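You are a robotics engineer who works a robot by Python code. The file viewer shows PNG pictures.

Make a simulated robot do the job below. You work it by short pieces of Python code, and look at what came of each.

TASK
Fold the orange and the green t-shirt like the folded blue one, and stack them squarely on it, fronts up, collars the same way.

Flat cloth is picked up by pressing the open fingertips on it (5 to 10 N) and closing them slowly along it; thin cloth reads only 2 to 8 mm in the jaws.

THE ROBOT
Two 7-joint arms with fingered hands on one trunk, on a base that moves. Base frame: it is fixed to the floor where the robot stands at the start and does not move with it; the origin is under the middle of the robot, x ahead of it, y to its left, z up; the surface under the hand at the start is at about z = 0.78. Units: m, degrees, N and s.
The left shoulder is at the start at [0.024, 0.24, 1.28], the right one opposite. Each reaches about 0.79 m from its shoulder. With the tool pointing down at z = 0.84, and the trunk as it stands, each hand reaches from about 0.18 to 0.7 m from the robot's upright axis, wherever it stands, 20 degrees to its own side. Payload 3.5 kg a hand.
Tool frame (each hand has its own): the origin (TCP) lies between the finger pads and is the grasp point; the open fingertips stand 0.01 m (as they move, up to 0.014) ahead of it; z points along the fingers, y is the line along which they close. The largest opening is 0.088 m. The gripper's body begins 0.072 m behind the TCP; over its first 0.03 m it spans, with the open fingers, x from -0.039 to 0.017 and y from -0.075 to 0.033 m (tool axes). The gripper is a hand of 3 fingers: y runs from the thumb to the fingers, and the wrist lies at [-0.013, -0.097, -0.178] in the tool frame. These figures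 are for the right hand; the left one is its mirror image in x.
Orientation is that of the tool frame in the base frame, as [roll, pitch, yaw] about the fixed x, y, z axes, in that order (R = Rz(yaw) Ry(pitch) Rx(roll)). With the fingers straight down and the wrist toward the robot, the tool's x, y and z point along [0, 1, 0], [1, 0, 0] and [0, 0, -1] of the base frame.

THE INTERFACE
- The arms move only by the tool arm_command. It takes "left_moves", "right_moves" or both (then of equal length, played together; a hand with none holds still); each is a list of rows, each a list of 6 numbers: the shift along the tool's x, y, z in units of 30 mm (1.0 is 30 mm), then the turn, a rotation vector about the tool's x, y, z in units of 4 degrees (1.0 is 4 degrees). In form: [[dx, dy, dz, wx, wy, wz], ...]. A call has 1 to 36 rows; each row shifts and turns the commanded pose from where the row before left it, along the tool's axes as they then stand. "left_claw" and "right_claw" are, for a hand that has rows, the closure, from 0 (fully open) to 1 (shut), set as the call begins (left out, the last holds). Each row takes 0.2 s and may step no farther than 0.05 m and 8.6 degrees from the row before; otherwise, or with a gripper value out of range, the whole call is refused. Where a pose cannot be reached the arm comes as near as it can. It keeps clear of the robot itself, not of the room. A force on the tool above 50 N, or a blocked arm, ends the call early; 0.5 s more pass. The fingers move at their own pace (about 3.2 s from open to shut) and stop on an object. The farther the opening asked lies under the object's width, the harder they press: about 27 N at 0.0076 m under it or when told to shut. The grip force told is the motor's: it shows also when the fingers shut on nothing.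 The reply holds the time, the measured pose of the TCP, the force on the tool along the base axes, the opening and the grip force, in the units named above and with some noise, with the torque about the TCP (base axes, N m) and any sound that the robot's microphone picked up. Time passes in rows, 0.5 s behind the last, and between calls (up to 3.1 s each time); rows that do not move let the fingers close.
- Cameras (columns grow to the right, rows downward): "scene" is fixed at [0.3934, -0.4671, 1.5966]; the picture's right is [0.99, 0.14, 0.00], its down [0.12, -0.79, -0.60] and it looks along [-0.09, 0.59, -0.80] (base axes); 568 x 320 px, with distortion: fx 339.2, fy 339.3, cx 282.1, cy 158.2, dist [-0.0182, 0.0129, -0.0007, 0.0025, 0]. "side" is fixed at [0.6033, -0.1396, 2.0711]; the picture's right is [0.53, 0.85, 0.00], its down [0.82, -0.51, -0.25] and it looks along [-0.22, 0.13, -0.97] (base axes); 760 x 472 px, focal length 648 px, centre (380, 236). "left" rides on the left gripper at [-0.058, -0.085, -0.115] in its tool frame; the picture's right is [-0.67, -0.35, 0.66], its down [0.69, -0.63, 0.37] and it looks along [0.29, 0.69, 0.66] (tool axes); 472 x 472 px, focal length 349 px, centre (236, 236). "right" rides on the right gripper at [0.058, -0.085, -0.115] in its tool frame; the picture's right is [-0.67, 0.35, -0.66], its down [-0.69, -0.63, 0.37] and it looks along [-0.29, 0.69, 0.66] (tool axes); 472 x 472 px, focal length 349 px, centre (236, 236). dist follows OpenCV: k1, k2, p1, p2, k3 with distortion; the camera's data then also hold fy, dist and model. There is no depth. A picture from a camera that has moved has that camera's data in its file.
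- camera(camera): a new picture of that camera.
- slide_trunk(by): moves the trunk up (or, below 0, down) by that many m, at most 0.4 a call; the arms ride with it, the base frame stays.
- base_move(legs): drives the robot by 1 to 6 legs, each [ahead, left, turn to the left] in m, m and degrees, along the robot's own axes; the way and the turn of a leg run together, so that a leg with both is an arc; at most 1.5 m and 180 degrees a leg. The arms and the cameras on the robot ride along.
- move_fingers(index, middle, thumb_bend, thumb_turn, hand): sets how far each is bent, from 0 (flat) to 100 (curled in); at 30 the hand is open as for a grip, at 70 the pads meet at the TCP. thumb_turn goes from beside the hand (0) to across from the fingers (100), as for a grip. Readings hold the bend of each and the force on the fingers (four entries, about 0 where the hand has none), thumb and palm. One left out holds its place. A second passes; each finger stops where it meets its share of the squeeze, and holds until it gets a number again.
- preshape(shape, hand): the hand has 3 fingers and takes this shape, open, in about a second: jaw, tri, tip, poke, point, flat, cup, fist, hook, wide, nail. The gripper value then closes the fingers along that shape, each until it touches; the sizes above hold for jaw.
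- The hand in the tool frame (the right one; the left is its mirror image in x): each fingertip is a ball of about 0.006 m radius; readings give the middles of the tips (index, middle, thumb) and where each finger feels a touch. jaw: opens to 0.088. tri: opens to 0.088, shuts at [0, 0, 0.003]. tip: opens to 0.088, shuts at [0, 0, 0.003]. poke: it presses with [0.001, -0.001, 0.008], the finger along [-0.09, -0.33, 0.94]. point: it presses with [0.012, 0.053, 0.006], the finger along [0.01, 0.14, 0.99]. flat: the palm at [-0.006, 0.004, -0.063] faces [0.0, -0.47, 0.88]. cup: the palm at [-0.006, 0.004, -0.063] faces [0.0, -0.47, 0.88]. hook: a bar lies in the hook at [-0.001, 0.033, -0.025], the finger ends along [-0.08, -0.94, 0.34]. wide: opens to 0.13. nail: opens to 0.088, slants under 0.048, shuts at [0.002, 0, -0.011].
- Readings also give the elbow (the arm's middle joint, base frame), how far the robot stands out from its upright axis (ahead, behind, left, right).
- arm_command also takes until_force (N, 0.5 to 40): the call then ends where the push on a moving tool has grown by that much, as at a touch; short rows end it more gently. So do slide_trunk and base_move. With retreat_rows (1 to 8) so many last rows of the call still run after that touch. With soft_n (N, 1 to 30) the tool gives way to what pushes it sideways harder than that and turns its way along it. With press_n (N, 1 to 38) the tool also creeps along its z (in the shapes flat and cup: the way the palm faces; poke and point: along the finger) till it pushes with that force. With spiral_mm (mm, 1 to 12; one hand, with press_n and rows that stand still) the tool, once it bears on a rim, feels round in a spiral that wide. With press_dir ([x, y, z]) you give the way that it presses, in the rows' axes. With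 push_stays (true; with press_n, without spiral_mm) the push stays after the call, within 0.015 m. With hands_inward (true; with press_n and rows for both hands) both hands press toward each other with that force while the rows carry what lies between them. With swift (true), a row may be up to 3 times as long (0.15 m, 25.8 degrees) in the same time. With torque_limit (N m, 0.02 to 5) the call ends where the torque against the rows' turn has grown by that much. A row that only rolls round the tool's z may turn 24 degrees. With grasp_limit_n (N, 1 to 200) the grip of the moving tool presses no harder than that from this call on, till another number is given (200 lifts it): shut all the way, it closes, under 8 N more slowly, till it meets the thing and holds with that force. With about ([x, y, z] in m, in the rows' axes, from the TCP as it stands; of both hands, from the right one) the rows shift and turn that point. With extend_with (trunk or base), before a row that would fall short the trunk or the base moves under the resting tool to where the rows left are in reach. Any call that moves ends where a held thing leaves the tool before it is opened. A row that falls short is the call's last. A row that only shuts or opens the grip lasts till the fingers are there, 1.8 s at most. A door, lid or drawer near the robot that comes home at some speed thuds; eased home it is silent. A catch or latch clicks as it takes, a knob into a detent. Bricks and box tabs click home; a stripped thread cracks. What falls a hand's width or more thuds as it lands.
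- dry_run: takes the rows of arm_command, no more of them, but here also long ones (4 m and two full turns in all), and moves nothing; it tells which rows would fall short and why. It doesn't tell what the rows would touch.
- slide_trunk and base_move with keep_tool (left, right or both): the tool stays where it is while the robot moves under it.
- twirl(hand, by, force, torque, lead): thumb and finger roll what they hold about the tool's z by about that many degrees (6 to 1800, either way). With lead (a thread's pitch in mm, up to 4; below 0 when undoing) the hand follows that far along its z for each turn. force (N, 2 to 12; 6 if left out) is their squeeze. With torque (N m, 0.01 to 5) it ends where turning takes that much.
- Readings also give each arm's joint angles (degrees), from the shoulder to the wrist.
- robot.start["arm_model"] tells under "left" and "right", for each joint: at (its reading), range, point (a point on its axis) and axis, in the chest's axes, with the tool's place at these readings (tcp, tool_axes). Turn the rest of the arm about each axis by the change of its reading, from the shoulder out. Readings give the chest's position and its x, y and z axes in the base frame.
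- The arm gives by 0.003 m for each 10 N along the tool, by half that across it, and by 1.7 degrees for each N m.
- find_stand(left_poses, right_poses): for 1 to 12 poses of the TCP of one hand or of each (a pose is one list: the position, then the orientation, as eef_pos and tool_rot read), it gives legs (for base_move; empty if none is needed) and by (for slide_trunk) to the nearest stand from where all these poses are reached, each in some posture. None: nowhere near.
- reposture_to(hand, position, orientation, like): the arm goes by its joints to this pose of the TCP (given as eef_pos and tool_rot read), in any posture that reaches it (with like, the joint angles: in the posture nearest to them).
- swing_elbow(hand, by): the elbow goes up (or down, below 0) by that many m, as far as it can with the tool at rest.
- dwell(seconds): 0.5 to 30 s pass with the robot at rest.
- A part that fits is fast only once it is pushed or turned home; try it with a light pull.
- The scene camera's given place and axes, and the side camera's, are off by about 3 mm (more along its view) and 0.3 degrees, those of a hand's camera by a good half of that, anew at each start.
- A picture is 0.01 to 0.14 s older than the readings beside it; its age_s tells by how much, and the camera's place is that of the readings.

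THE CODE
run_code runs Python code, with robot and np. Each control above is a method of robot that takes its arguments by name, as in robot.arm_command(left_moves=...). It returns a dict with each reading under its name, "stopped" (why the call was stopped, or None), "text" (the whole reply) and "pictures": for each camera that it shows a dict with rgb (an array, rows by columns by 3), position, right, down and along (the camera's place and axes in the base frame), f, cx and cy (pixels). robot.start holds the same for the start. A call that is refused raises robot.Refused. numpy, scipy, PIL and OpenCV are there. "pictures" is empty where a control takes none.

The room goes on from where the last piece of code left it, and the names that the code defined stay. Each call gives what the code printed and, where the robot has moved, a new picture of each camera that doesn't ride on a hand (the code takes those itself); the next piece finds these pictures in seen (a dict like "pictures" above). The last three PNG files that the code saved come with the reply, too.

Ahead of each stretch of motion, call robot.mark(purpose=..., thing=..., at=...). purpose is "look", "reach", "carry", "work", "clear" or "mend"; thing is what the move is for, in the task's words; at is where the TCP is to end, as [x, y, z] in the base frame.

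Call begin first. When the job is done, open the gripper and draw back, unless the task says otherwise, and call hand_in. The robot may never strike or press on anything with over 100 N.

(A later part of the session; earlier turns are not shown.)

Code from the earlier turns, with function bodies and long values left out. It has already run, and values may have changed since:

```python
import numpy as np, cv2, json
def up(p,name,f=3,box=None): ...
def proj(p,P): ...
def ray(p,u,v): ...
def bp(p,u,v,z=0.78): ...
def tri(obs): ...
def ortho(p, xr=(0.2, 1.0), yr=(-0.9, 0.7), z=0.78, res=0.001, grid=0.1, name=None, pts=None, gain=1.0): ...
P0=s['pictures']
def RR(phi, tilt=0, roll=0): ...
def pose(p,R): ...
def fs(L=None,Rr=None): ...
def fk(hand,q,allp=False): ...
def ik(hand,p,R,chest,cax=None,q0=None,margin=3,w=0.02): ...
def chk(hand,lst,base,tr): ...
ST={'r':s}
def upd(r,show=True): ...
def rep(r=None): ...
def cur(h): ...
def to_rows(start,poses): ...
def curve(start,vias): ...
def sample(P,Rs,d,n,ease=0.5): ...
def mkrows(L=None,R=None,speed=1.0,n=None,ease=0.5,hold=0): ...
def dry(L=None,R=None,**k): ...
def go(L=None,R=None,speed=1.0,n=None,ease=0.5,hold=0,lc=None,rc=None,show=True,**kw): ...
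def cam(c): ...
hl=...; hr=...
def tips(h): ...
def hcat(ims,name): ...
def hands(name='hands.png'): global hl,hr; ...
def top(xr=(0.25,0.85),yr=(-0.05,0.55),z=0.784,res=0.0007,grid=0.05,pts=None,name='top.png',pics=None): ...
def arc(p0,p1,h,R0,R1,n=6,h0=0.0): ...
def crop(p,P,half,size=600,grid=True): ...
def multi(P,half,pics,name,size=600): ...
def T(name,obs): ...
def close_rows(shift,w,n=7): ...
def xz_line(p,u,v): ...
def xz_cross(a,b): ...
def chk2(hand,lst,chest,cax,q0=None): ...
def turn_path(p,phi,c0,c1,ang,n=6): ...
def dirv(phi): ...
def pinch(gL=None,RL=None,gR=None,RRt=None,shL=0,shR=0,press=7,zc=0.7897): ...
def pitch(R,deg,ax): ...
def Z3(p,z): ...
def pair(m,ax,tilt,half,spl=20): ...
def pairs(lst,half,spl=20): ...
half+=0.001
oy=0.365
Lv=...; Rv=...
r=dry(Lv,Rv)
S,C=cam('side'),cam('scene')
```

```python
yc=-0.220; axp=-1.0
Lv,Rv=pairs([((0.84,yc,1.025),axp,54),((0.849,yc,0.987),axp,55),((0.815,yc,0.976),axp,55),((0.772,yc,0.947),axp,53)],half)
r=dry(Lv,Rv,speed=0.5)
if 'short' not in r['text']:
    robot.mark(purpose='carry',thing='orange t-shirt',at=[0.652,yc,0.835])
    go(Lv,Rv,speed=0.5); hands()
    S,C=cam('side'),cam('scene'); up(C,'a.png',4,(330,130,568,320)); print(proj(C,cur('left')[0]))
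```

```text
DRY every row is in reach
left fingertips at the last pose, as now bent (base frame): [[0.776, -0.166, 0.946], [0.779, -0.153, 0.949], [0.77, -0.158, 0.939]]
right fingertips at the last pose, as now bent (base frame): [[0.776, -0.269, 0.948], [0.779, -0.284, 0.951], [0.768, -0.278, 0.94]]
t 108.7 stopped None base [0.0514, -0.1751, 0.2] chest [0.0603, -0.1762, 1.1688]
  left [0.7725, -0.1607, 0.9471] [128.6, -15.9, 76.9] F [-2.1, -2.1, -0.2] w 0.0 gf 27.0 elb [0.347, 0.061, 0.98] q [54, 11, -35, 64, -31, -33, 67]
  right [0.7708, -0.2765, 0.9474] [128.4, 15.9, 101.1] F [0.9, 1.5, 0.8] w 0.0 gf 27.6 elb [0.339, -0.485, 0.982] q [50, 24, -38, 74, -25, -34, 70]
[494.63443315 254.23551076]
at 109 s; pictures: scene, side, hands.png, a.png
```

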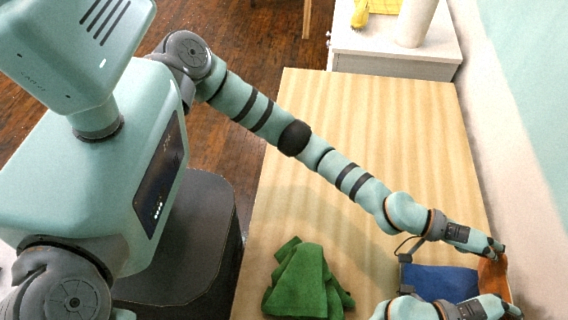

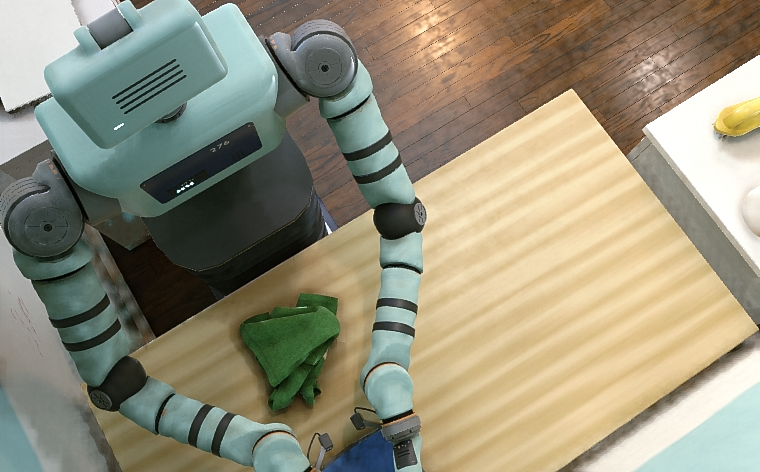

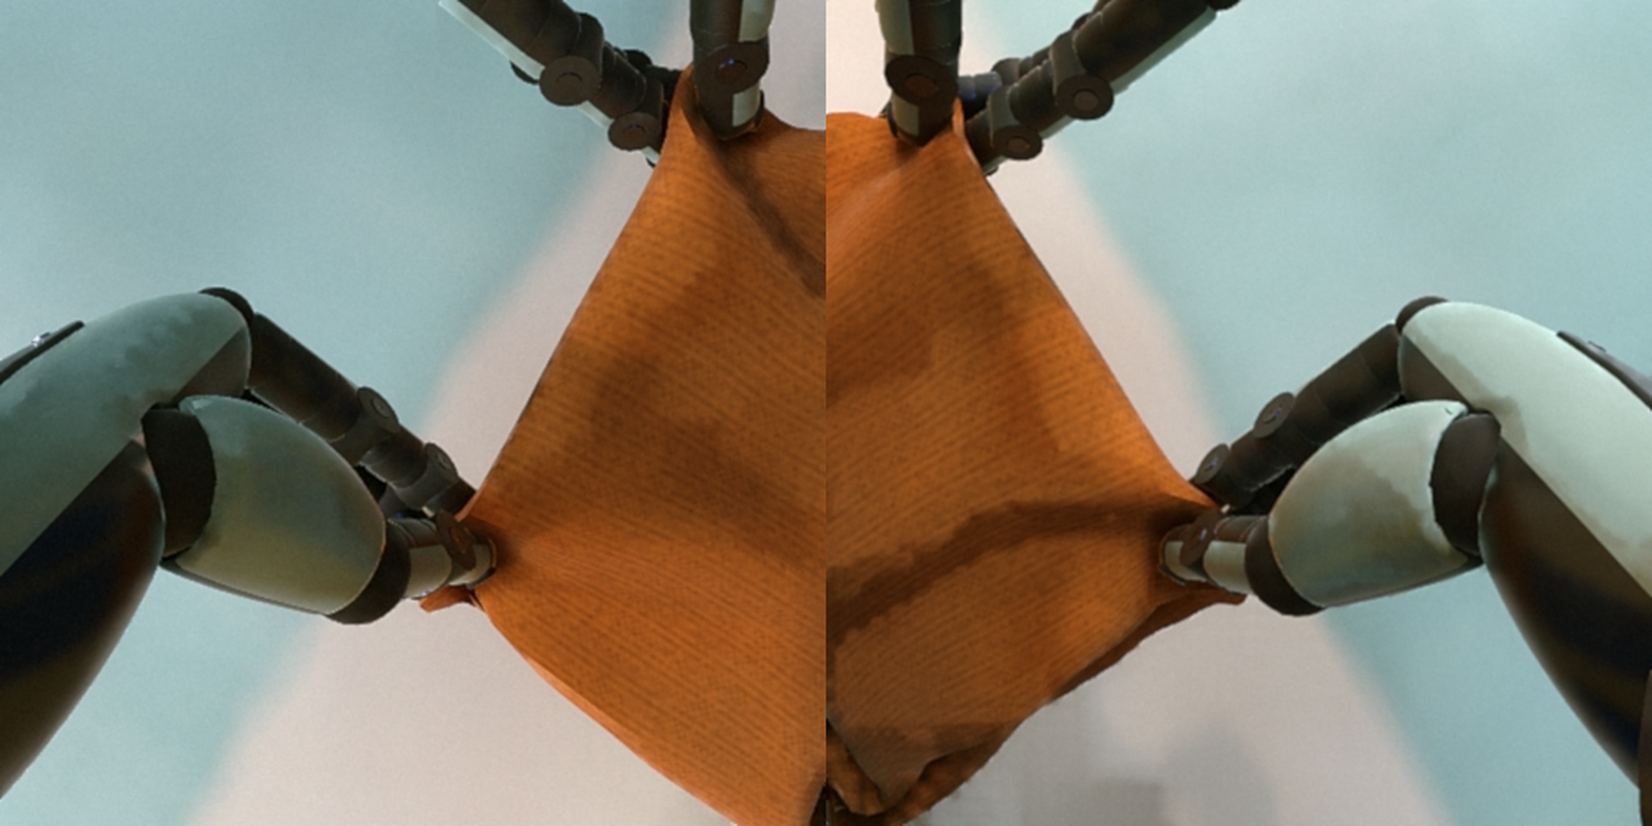

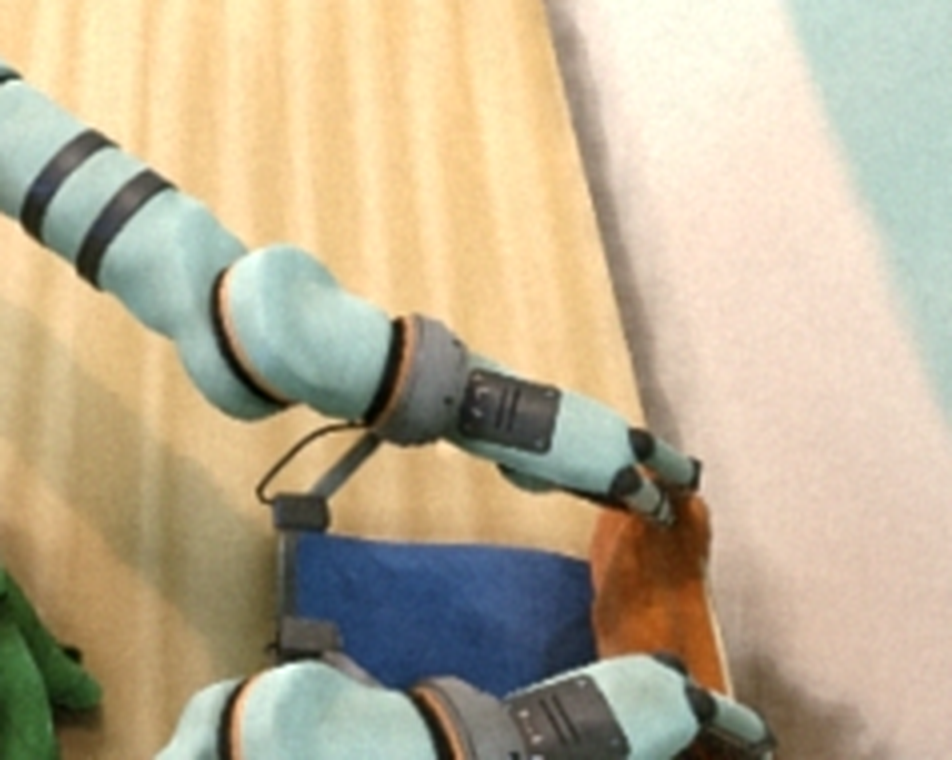

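```python
Lv,Rv=pairs([((0.73,yc,0.902),axp,46),((0.692,yc,0.865),axp,36),((0.668,yc,0.845),axp,26)],half)
r=dry(Lv,Rv,speed=0.45)
if 'short' not in r['text']:
    go(Lv,Rv,speed=0.45); hands()
    S,C=cam('side'),cam('scene'); hcat([crop(C,(0.73,-0.2,0.82),0.17,800),crop(S,(0.68,-0.2,0.82),0.14,800)],'a.png')
```

```text
DRY every row is in reach
left fingertips at the last pose, as now bent (base frame): [[0.671, -0.168, 0.842], [0.675, -0.154, 0.844], [0.662, -0.16, 0.839]]
right fingertips at the last pose, as now bent (base frame): [[0.671, -0.271, 0.843], [0.676, -0.285, 0.845], [0.661, -0.28, 0.84]]
t 111.5 stopped None base [0.0514, -0.1751, 0.2] chest [0.0602, -0.1762, 1.1683]
  left [0.6688, -0.1622, 0.8458] [155.2, -8.5, 70.8] F [0.1, -2.0, 0.4] w 0.0 gf 27.1 elb [0.307, 0.087, 0.941] q [44, 13, -38, 82, 10, -58, 50]
  right [0.6664, -0.2781, 0.8452] [155.6, 8.6, 107.4] F [-0.4, 2.6, 1.5] w 0.0 gf 26.7 elb [0.308, -0.528, 0.969] q [43, 32, -45, 91, 17, -56, 60]
at 111 s; pictures: scene, side, hands.png, a.png
```

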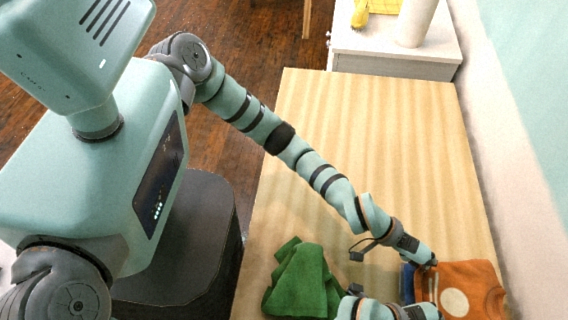

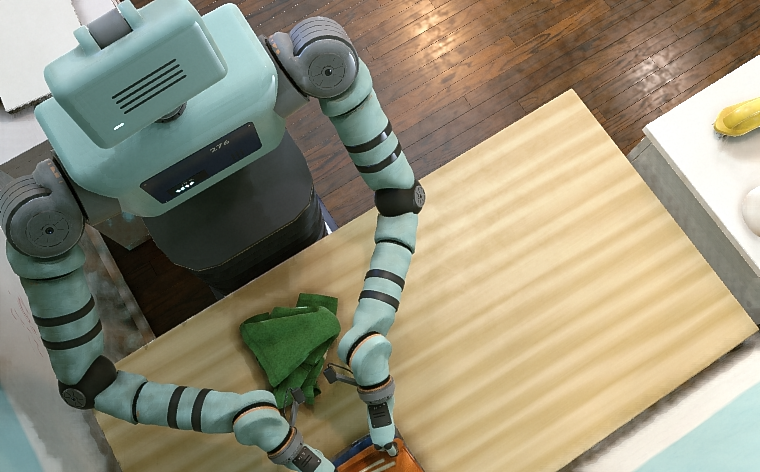

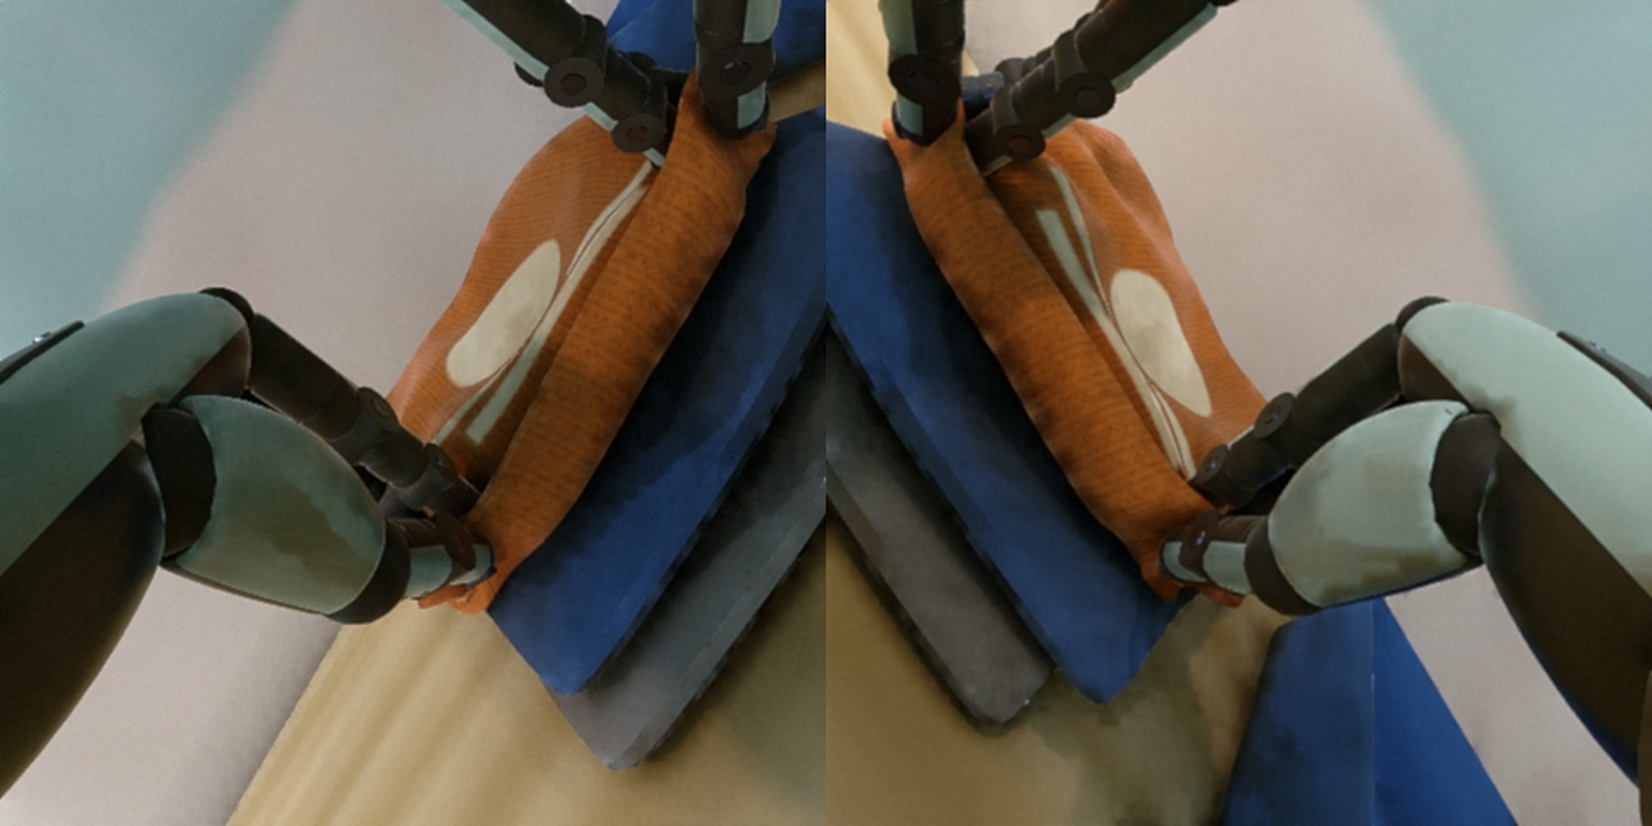

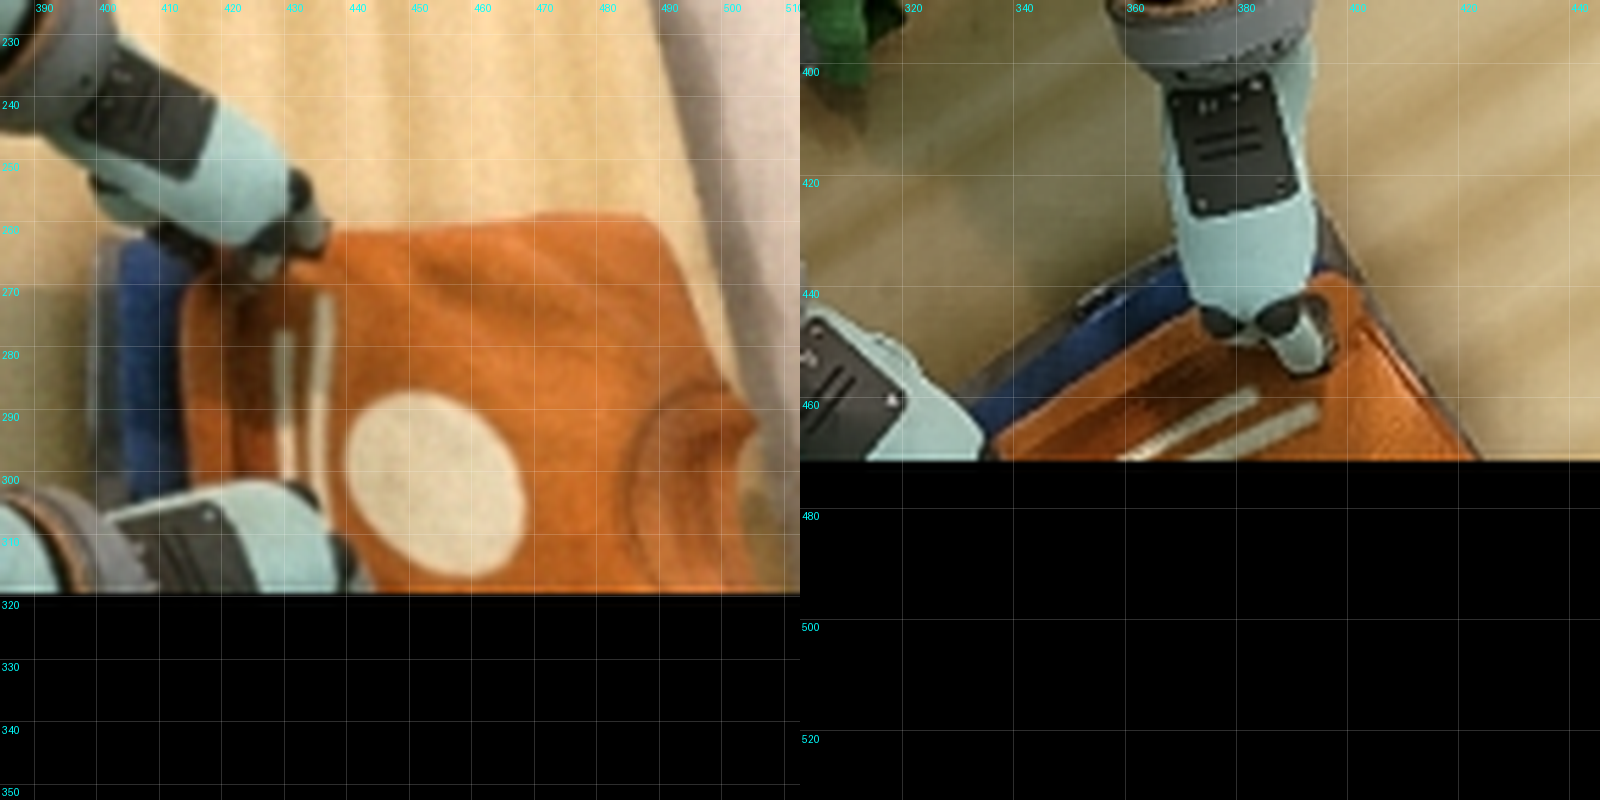

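```python
pts=[cur('left')[0],cur('right')[0]]
hcat([ortho(p,(0.6,0.88),(-0.33,-0.11),z=0.81,res=0.0005,grid=0.02,pts=pts,gain=1.3) for p in (C,S,hl,hr)],'a.png')
hcat([ortho(p,(0.6,0.88),(-0.33,-0.11),z=0.828,res=0.0005,grid=0.02,pts=pts,gain=1.3) for p in (C,S,hl,hr)],'b.png')
k=1.75
T('bar end L',[(hl,478/k,442/k),(hr,(1047-826)/k,211/k),(C,429.5,277.5),(S,383,459.5)])
T('blue L corner',[(hl,570/k,694/k),(C,404,263.5)])
```

```text
bar end L [ 0.6825 -0.1852  0.8437] [[-0.2, -1.2], [-3.4, 2.4], [1.3, -0.8], [-1.1, -0.6]]
blue L corner [ 0.635  -0.1506  0.8154] [[3.2, -2.6], [0.1, -0.7]]
at 111 s; pictures: a.png, b.png
```

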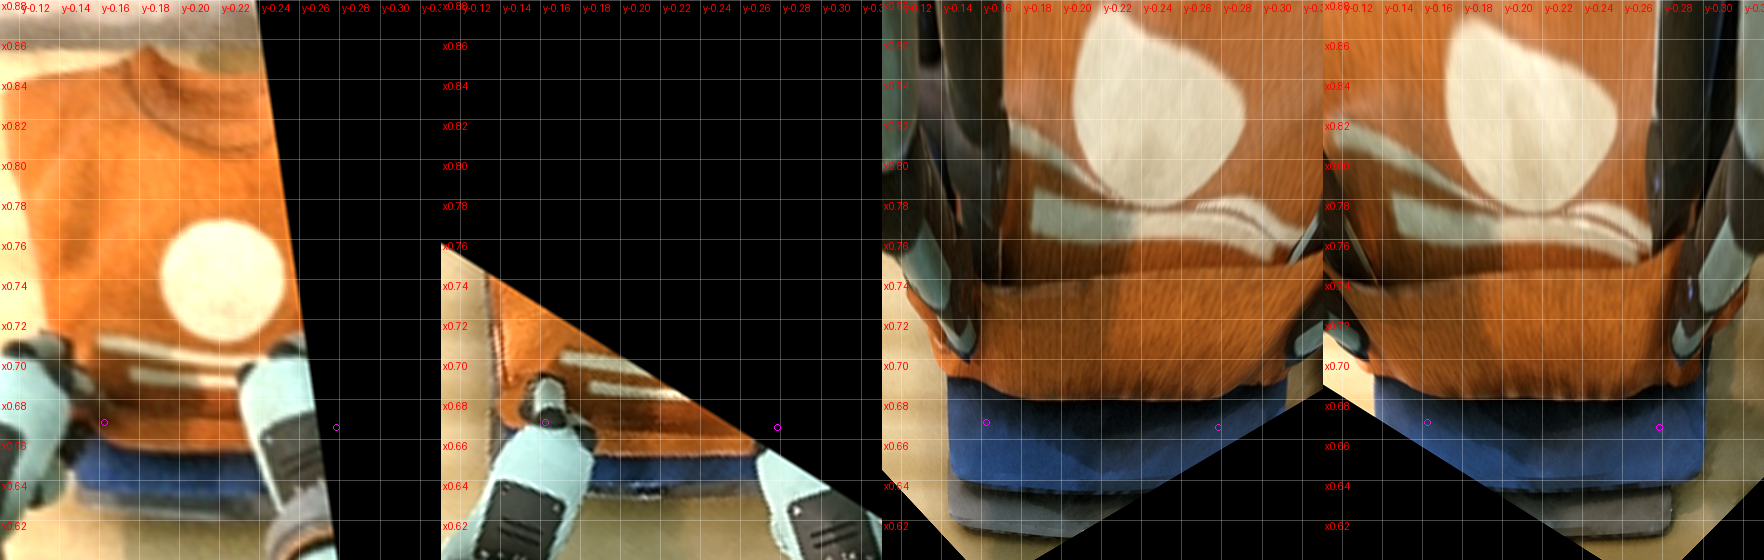

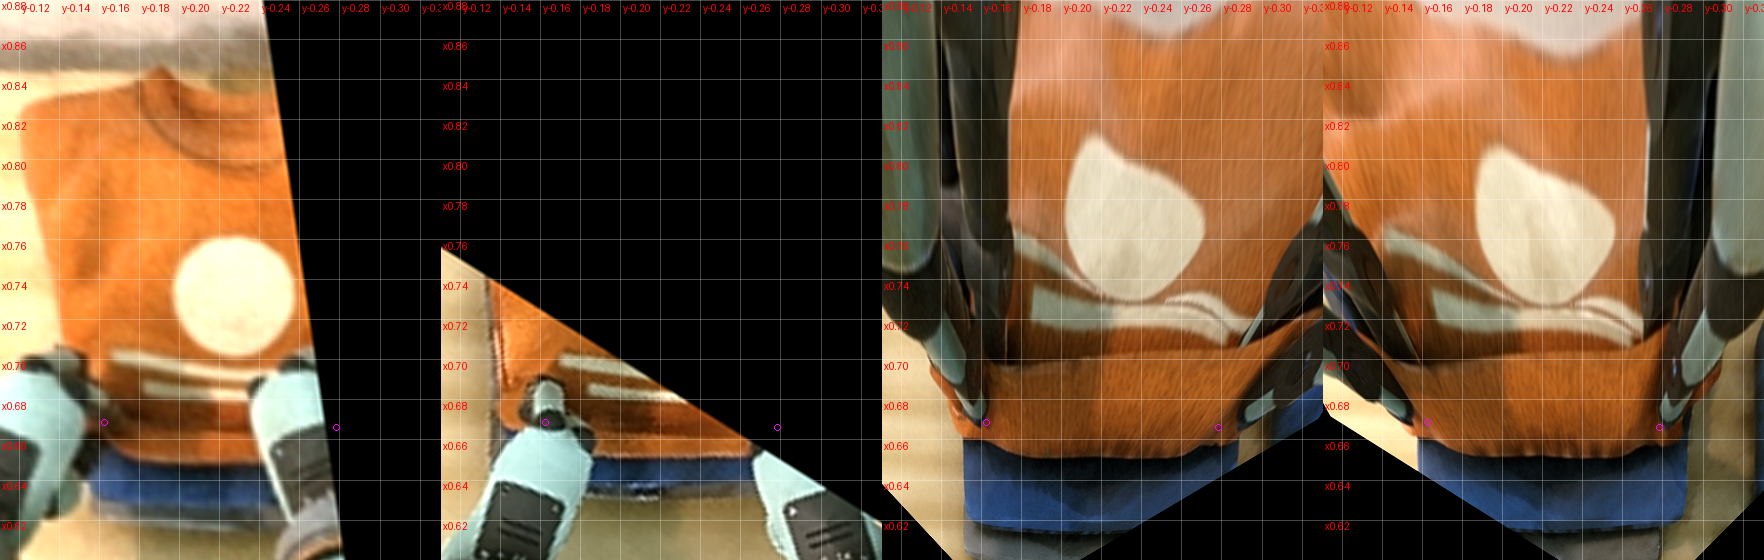

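```python
up(np.clip(hl['rgb']*1.4,0,255).astype(np.uint8),'a.png',4,(200,20,472,300))
up(np.clip(hr['rgb']*1.4,0,255).astype(np.uint8),'b.png',4,(0,20,272,300))
for z in (0.82,0.835,0.85):
    print(z,'scene L shoulder',bp(C,488,259,z).round(3),'L edge',bp(C,470,258.5,z).round(3),bp(C,445,261,z).round(3),'collar tip',bp(C,505.5,292,z).round(3),'circle',bp(C,454,302,z).round(3))
    print('   hr',[bp(hr,(u-826)/k,v/k,z).round(3) for u,v in [(1060,125),(1090,122),(1120,137),(1150,190),(1175,250),(1215,330)]])
    print('   hl',[bp(hl,u/k,v/k,z).round(3) for u,v in [(590,117),(560,132),(525,168),(490,222),(470,275),(430,330)]])
```

```text
0.82 scene L shoulder [ 0.829 -0.115  0.82 ] L edge [ 0.787 -0.12   0.82 ] [ 0.728 -0.134  0.82 ] collar tip [ 0.851 -0.187  0.82 ] circle [ 0.735 -0.225  0.82 ]
   hr [array([ 0.826, -0.095,  0.82 ]), array([ 0.883, -0.075,  0.82 ]), array([ 0.935, -0.069,  0.82 ]), array([ 0.931, -0.111,  0.82 ]), array([ 0.903, -0.159,  0.82 ]), array([ 0.885, -0.216,  0.82 ])]
   hl [array([ 0.837, -0.361,  0.82 ]), array([ 0.877, -0.366,  0.82 ]), array([ 0.909, -0.351,  0.82 ]), array([ 0.917, -0.312,  0.82 ]), array([ 0.889, -0.27 ,  0.82 ]), array([ 0.907, -0.231,  0.82 ])]
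0.835 scene L shoulder [ 0.82  -0.122  0.835] L edge [ 0.78  -0.126  0.835] [ 0.722 -0.141  0.835] collar tip [ 0.842 -0.193  0.835] circle [ 0.729 -0.23   0.835]
   hr [array([ 0.773, -0.122,  0.835]), array([ 0.821, -0.105,  0.835]), array([ 0.864, -0.101,  0.835]), array([ 0.86 , -0.135,  0.835]), array([ 0.838, -0.175,  0.835]), array([ 0.823, -0.222,  0.835])]
   hl [array([ 0.783, -0.33 ,  0.835]), array([ 0.816, -0.334,  0.835]), array([ 0.842, -0.321,  0.835]), array([ 0.849, -0.29 ,  0.835]), array([ 0.826, -0.255,  0.835]), array([ 0.841, -0.223,  0.835])]
0.85 scene L shoulder [ 0.812 -0.129  0.85 ] L edge [ 0.772 -0.133  0.85 ] [ 0.716 -0.147  0.85 ] collar tip [ 0.833 -0.198  0.85 ] circle [ 0.722 -0.235  0.85 ]
   hr [array([ 0.721, -0.149,  0.85 ]), array([ 0.759, -0.136,  0.85 ]), array([ 0.793, -0.133,  0.85 ]), array([ 0.79, -0.16,  0.85]), array([ 0.772, -0.191,  0.85 ]), array([ 0.761, -0.229,  0.85 ])]
   hl [array([ 0.729, -0.299,  0.85 ]), array([ 0.755, -0.302,  0.85 ]), array([ 0.775, -0.292,  0.85 ]), array([ 0.78 , -0.267,  0.85 ]), array([ 0.762, -0.24 ,  0.85 ]), array([ 0.774, -0.215,  0.85 ])]
at 111 s; pictures: a.png, b.png
```

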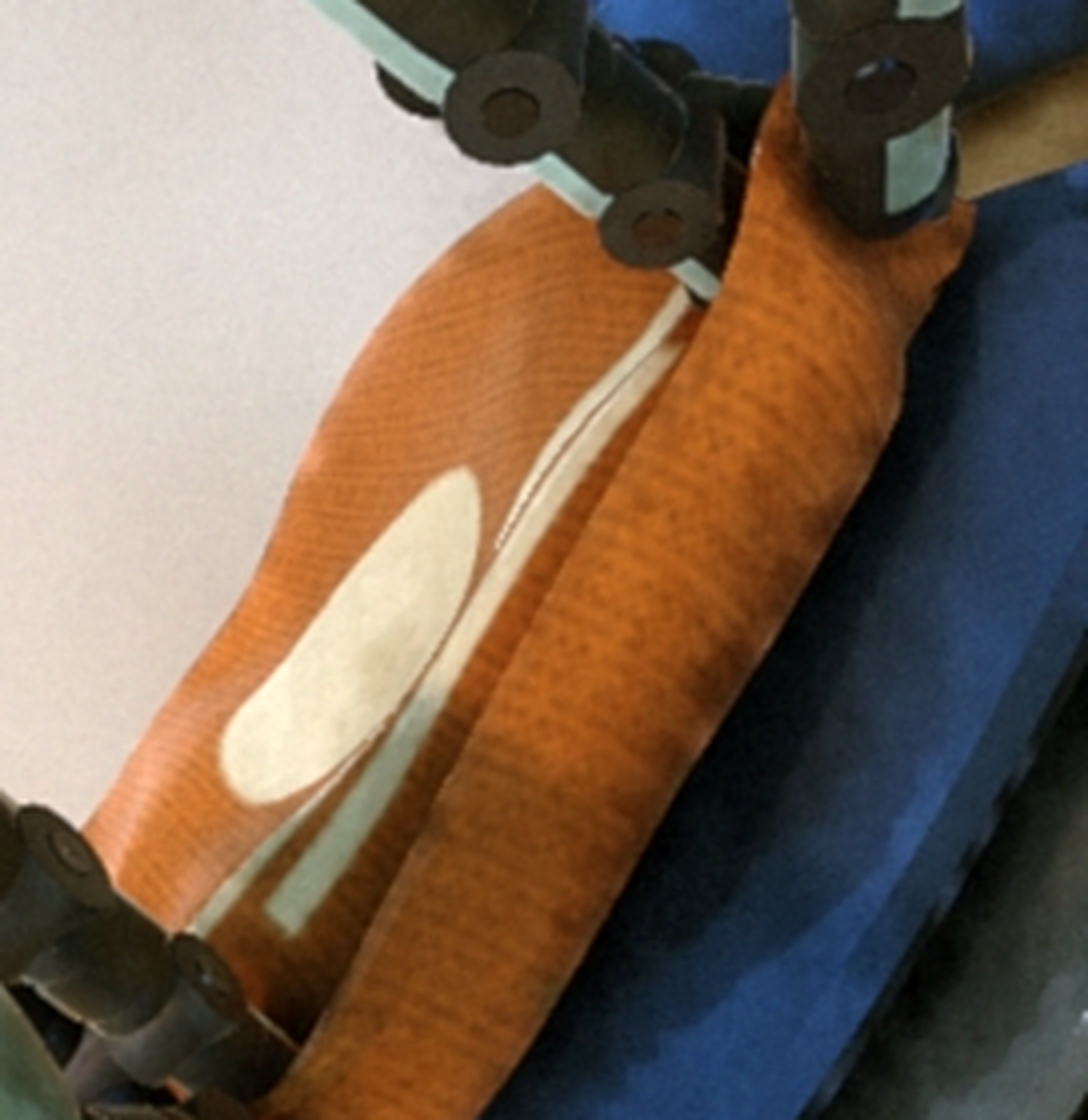

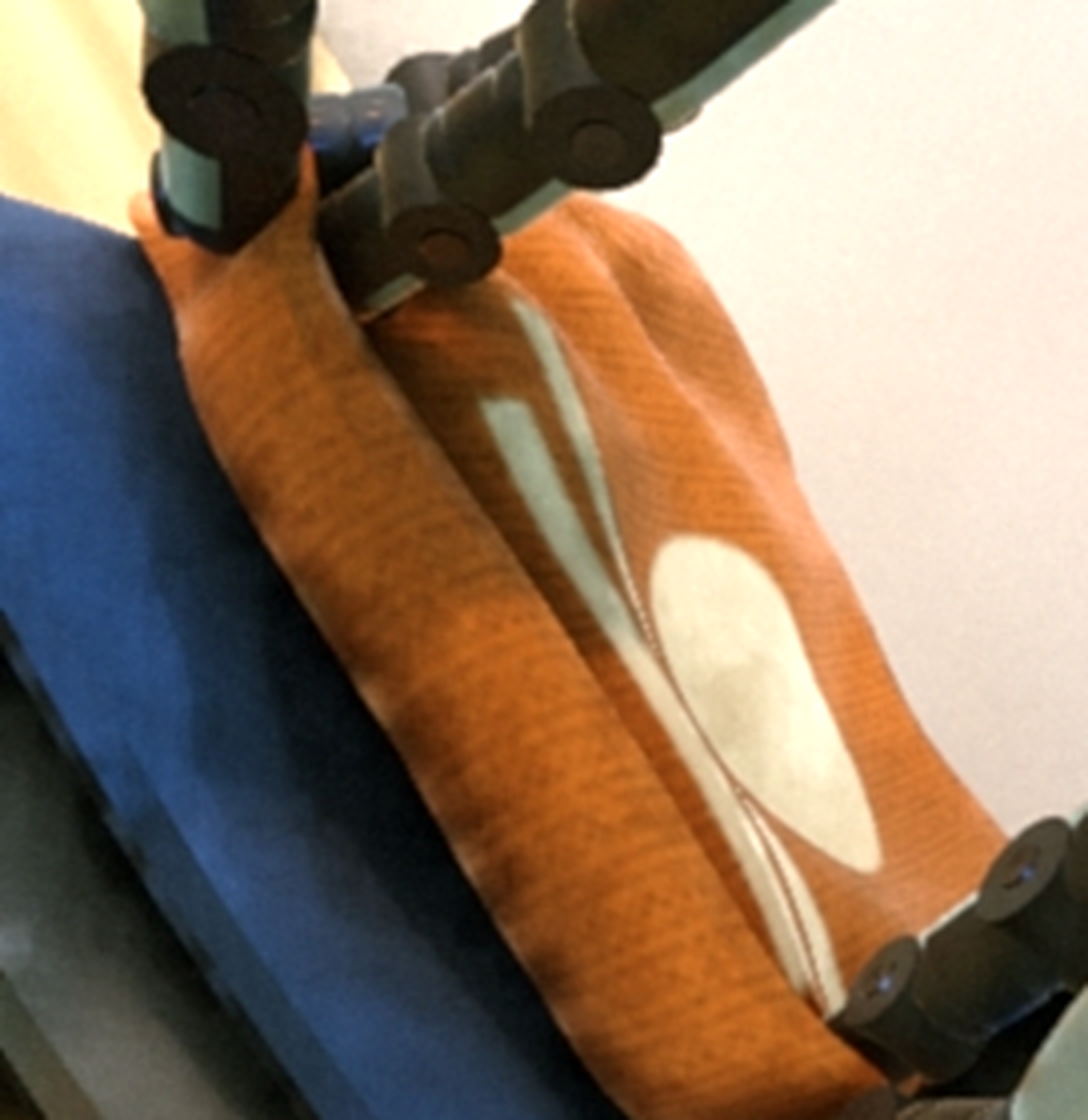

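```python
yc=-0.2215
Lv,Rv=pairs([((0.660,yc,0.837),-0.5,20)],half)
go(Lv,Rv,n=3,show=False)
robot.mark(purpose='clear',thing='orange t-shirt',at=[0.62,yc,0.90])
Lv,Rv=pairs([((0.659,yc,0.839),-0.5,14)],half)
go(Lv,Rv,n=2,lc=0.78,rc=0.78,show=False)
Lv,Rv=pairs([((0.643,yc,0.842),-0.5,10),((0.622,yc,0.842),-0.5,6),((0.61,yc,0.87),-0.5,5)],half)
L2,R2=pairs([((0.64,yc,0.93),-0.5,8)],0.10)
Lv+=L2; Rv+=R2
go(Lv,Rv,speed=0.5); hands()
S,C=cam('side'),cam('scene')
hcat([ortho(p,(0.6,0.88),(-0.35,-0.09),z=0.838,res=0.00055,grid=0.02,gain=1.2) for p in (C,S,hl,hr)],'b.png')
```

```text
t 117.9 stopped None base [0.0514, -0.1751, 0.2] chest [0.0604, -0.1764, 1.1684]
  left [0.6411, -0.1215, 0.9304] [173.0, -3.0, 69.9] F [-1.8, -1.7, 0.0] w 0.0205 gf 0.1 elb [0.34, 0.1039, 0.977] q [51, 18, -27, 93, 49, -96, 52]
  right [0.6399, -0.3226, 0.9308] [172.9, 2.5, 109.5] F [-0.9, 2.6, 0.4] w 0.0211 gf 0.2 elb [0.334, -0.57, 1.034] q [52, 44, -38, 100, 61, -82, 56]
at 118 s; pictures: scene, side, hands.png, b.png
```

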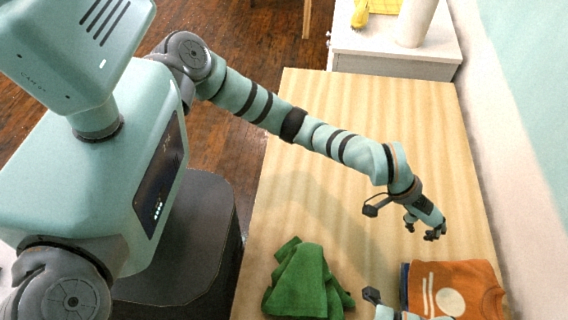

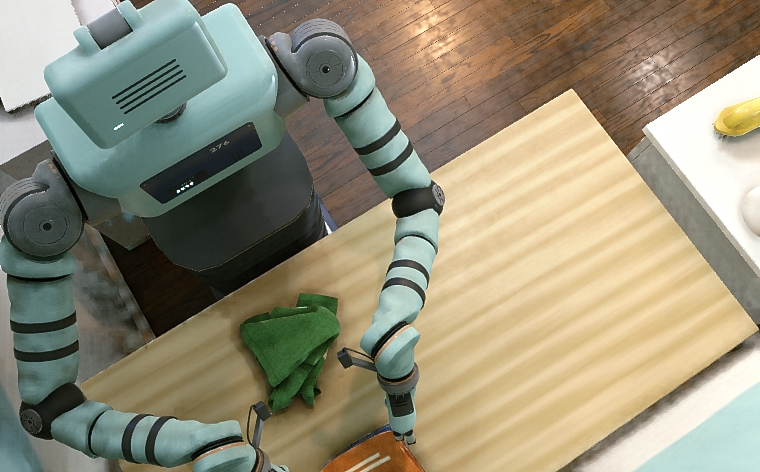

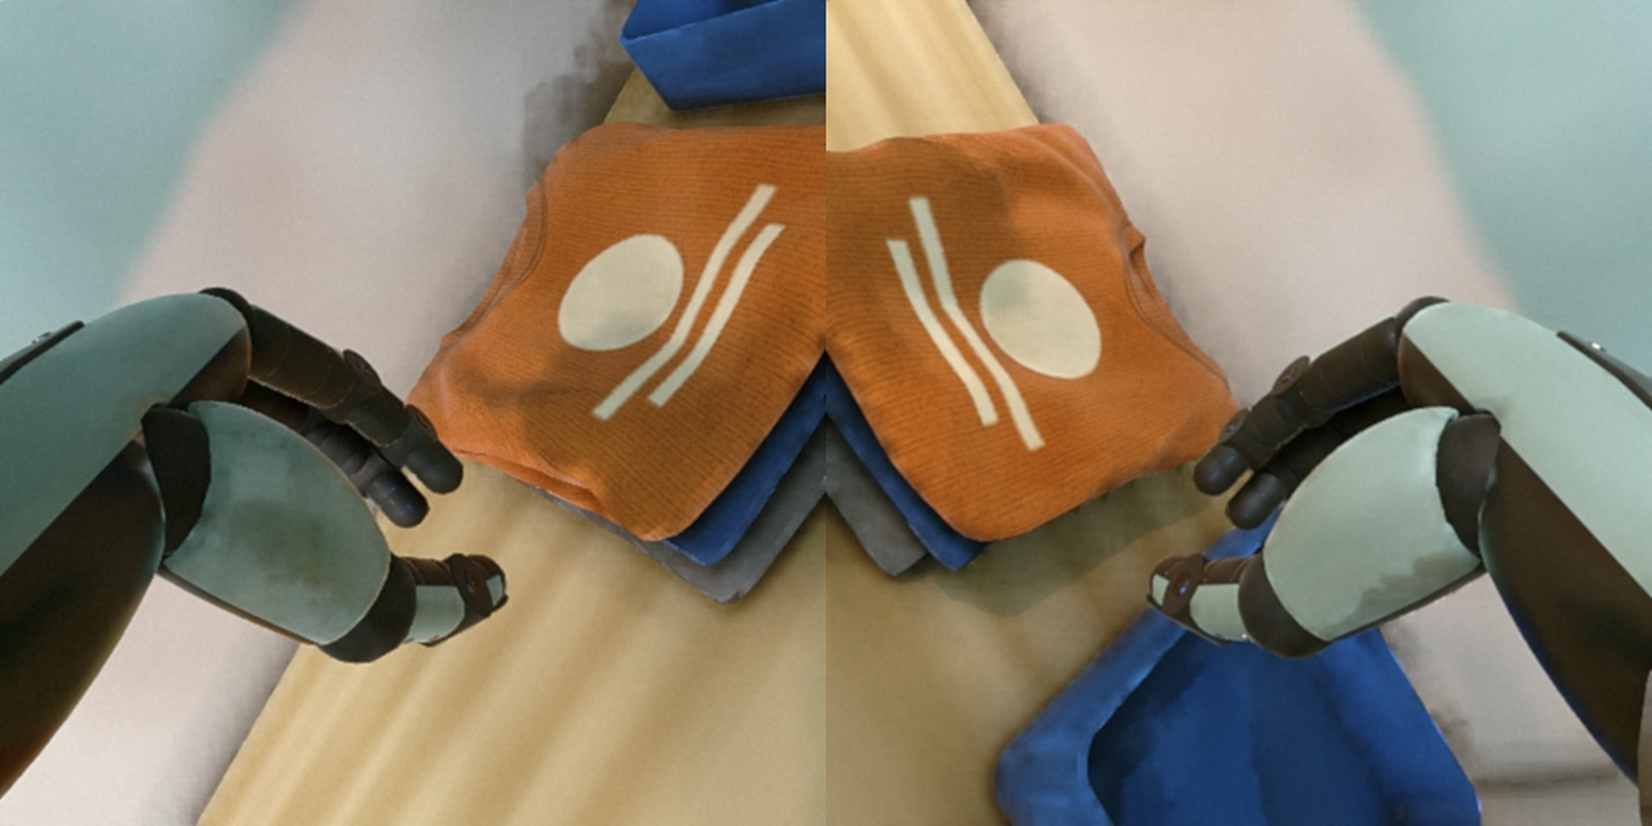

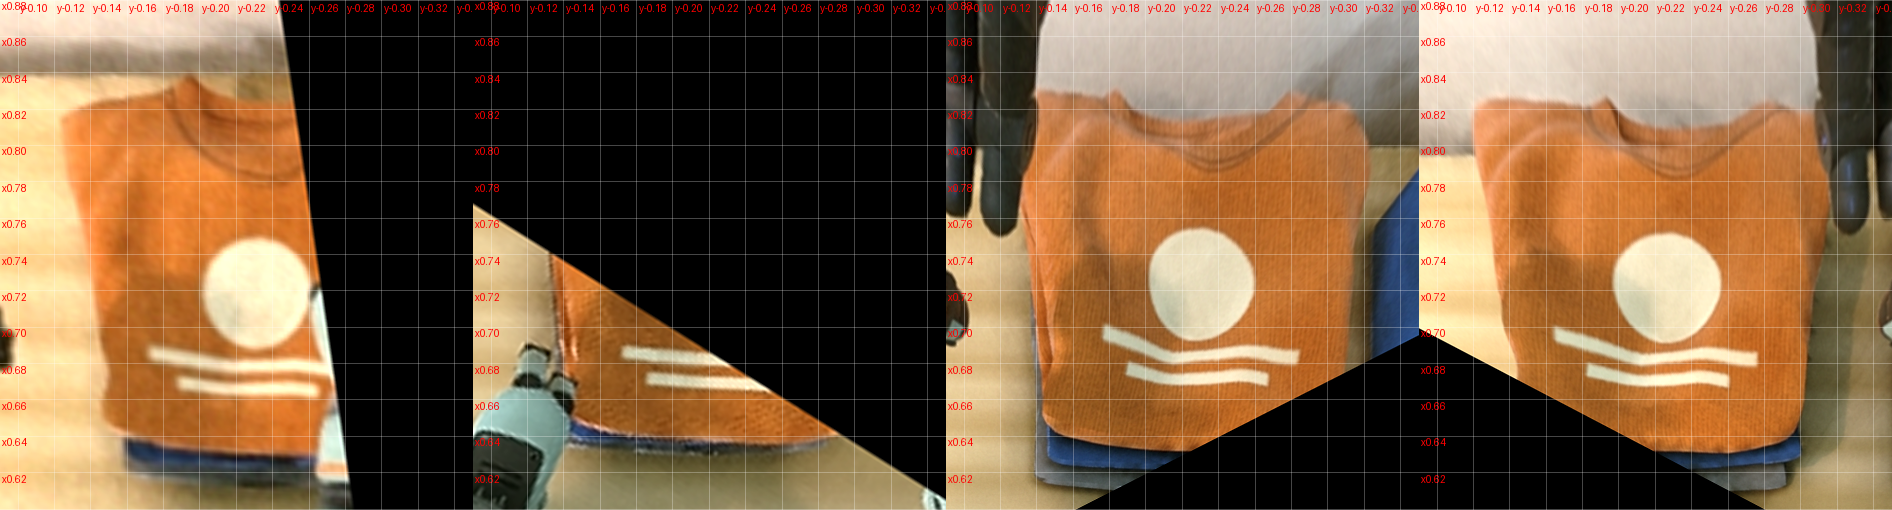

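```python
k=1.75
print('bin base',bp(hl,675/k,110/k,0.781),bp(hl,825/k,100/k,0.781))
for z in (0.82,0.835,0.85): print(z,'rim',bp(hl,622/k,36/k,z).round(3),bp(hl,820/k,0/k,z).round(3),bp(hr,(1000-826)/k,765/k,z).round(3),bp(hr,(1090-826)/k,750/k,z).round(3),bp(hr,(1185-826)/k,628/k,z).round(3))
T('bin R corner',[(P0['right'],(1782-944)/2,832/2),(hl,0,0)]) if False else None
T('collar tip L',[(hl,443/k,334/k),(hr,(1143-826)/k,233/k),(C,505,292)])
T('shoulder L',[(hr,(1075-826)/k,128/k),(C,488,259.5)])
RLt,RRt=pitch(RR(-8),35,0),pitch(RR(4),35,0)
Lv=[((0.76,-0.10,0.88),RLt),((0.798,-0.106,0.843),RLt),((0.798,-0.116,0.827),RLt),((0.798,-0.128,0.806),RLt)]
Rv=[((0.76,-0.335,0.88),RRt),((0.795,-0.336,0.843),RRt),((0.795,-0.328,0.827),RRt),((0.795,-0.317,0.806),RRt)]
r=dry(Lv,Rv)
```

```text
bin base [ 0.81924048 -0.37746516  0.781     ] [ 0.7264279  -0.37121571  0.781     ]
0.82 rim [ 0.853 -0.404  0.82 ] [ 0.726 -0.392  0.82 ] [ 0.619 -0.361  0.82 ] [ 0.647 -0.381  0.82 ] [ 0.715 -0.377  0.82 ]
0.835 rim [ 0.83  -0.386  0.835] [ 0.712 -0.374  0.835] [ 0.612 -0.357  0.835] [ 0.638 -0.375  0.835] [ 0.701 -0.372  0.835]
0.85 rim [ 0.806 -0.367  0.85 ] [ 0.697 -0.357  0.85 ] [ 0.605 -0.352  0.85 ] [ 0.63  -0.369  0.85 ] [ 0.688 -0.366  0.85 ]
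collar tip L [ 0.8457 -0.1871  0.8269] [[0.8, 0.5], [2.1, 1.9], [-0.4, -1.3]]
shoulder L [ 0.8158 -0.1257  0.8423] [[0.4, 0.6], [-0.1, -0.3]]
DRY left hand would fall short: row 8 (row 8: the arm is stretched; short by 0.011 m and 0.0 degrees; the last pose is in reach with the trunk moved by -0.1 m; with extend_with the robot looks for a place from which the rows are in reach)
left fingertips at the last pose, as now bent (base frame): [[0.811, -0.135, 0.812], [0.813, -0.122, 0.814], [0.786, -0.126, 0.796]]
right fingertips at the last pose, as now bent (base frame): [[0.81, -0.311, 0.812], [0.81, -0.325, 0.812], [0.783, -0.318, 0.795]]
at 118 s; pictures: scene, side
```

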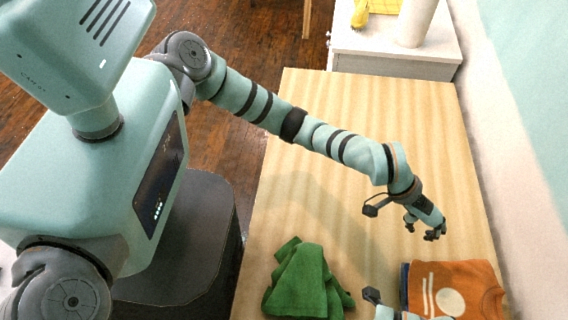

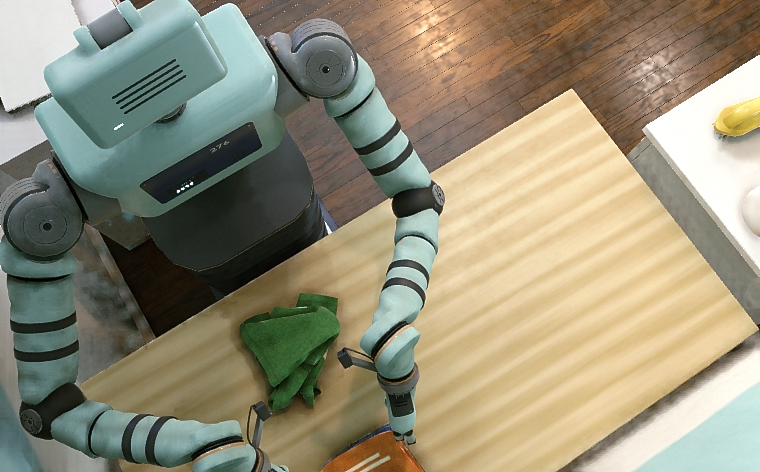

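```python
RLt,RRt=pitch(RR(-8),40,0),pitch(RR(-2),28,0)
Lv=[((0.75,-0.10,0.885),RLt),((0.79,-0.105,0.846),RLt),((0.79,-0.117,0.829),RLt),((0.79,-0.129,0.811),RLt)]
Rv=[((0.75,-0.332,0.885),RRt),((0.787,-0.335,0.846),RRt),((0.787,-0.327,0.829),RRt),((0.787,-0.317,0.811),RRt)]
r=dry(Lv,Rv)
if 'short' not in r['text']:
    robot.mark(purpose='mend',thing='orange t-shirt',at=[0.79,-0.129,0.811])
    go(Lv[:2],Rv[:2],speed=0.8,lc=0.96,rc=0.96); hands()
    S,C=cam('side'),cam('scene'); up(C,'a.png',6,(380,210,540,320)); print(tips('left'),tips('right'))
```

```text
DRY every row is in reach
left fingertips at the last pose, as now bent (base frame): [[0.802, -0.136, 0.818], [0.805, -0.123, 0.82], [0.779, -0.127, 0.799]]
right fingertips at the last pose, as now bent (base frame): [[0.803, -0.313, 0.816], [0.802, -0.327, 0.815], [0.774, -0.316, 0.802]]
t 120.9 stopped None base [0.0514, -0.1751, 0.2] chest [0.0607, -0.1761, 1.1688]
  left [0.7901, -0.1048, 0.8459] [139.9, -4.7, 83.8] F [-1.8, -0.9, -0.1] w 0.0034 gf 0.0 elb [0.345, 0.043, 0.979] q [54, 7, -28, 45, -36, -28, 78]
  right [0.7878, -0.3352, 0.8449] [152.0, -1.1, 88.3] F [-0.5, 0.5, 1.3] w 0.0049 gf 0.0 elb [0.359, -0.468, 1.002] q [56, 23, -40, 55, 6, -42, 73]
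[[ 0.79778913 -0.11058695  0.84841566]
 [ 0.7985951  -0.09664447  0.84962299]
 [ 0.78646701 -0.10361122  0.83873842]] [[ 0.79547777 -0.33074061  0.84571585]
 [ 0.79636271 -0.34398547  0.8462548 ]
 [ 0.78016944 -0.33525226  0.83857372]]
at 121 s; pictures: scene, side, hands.png, a.png
```

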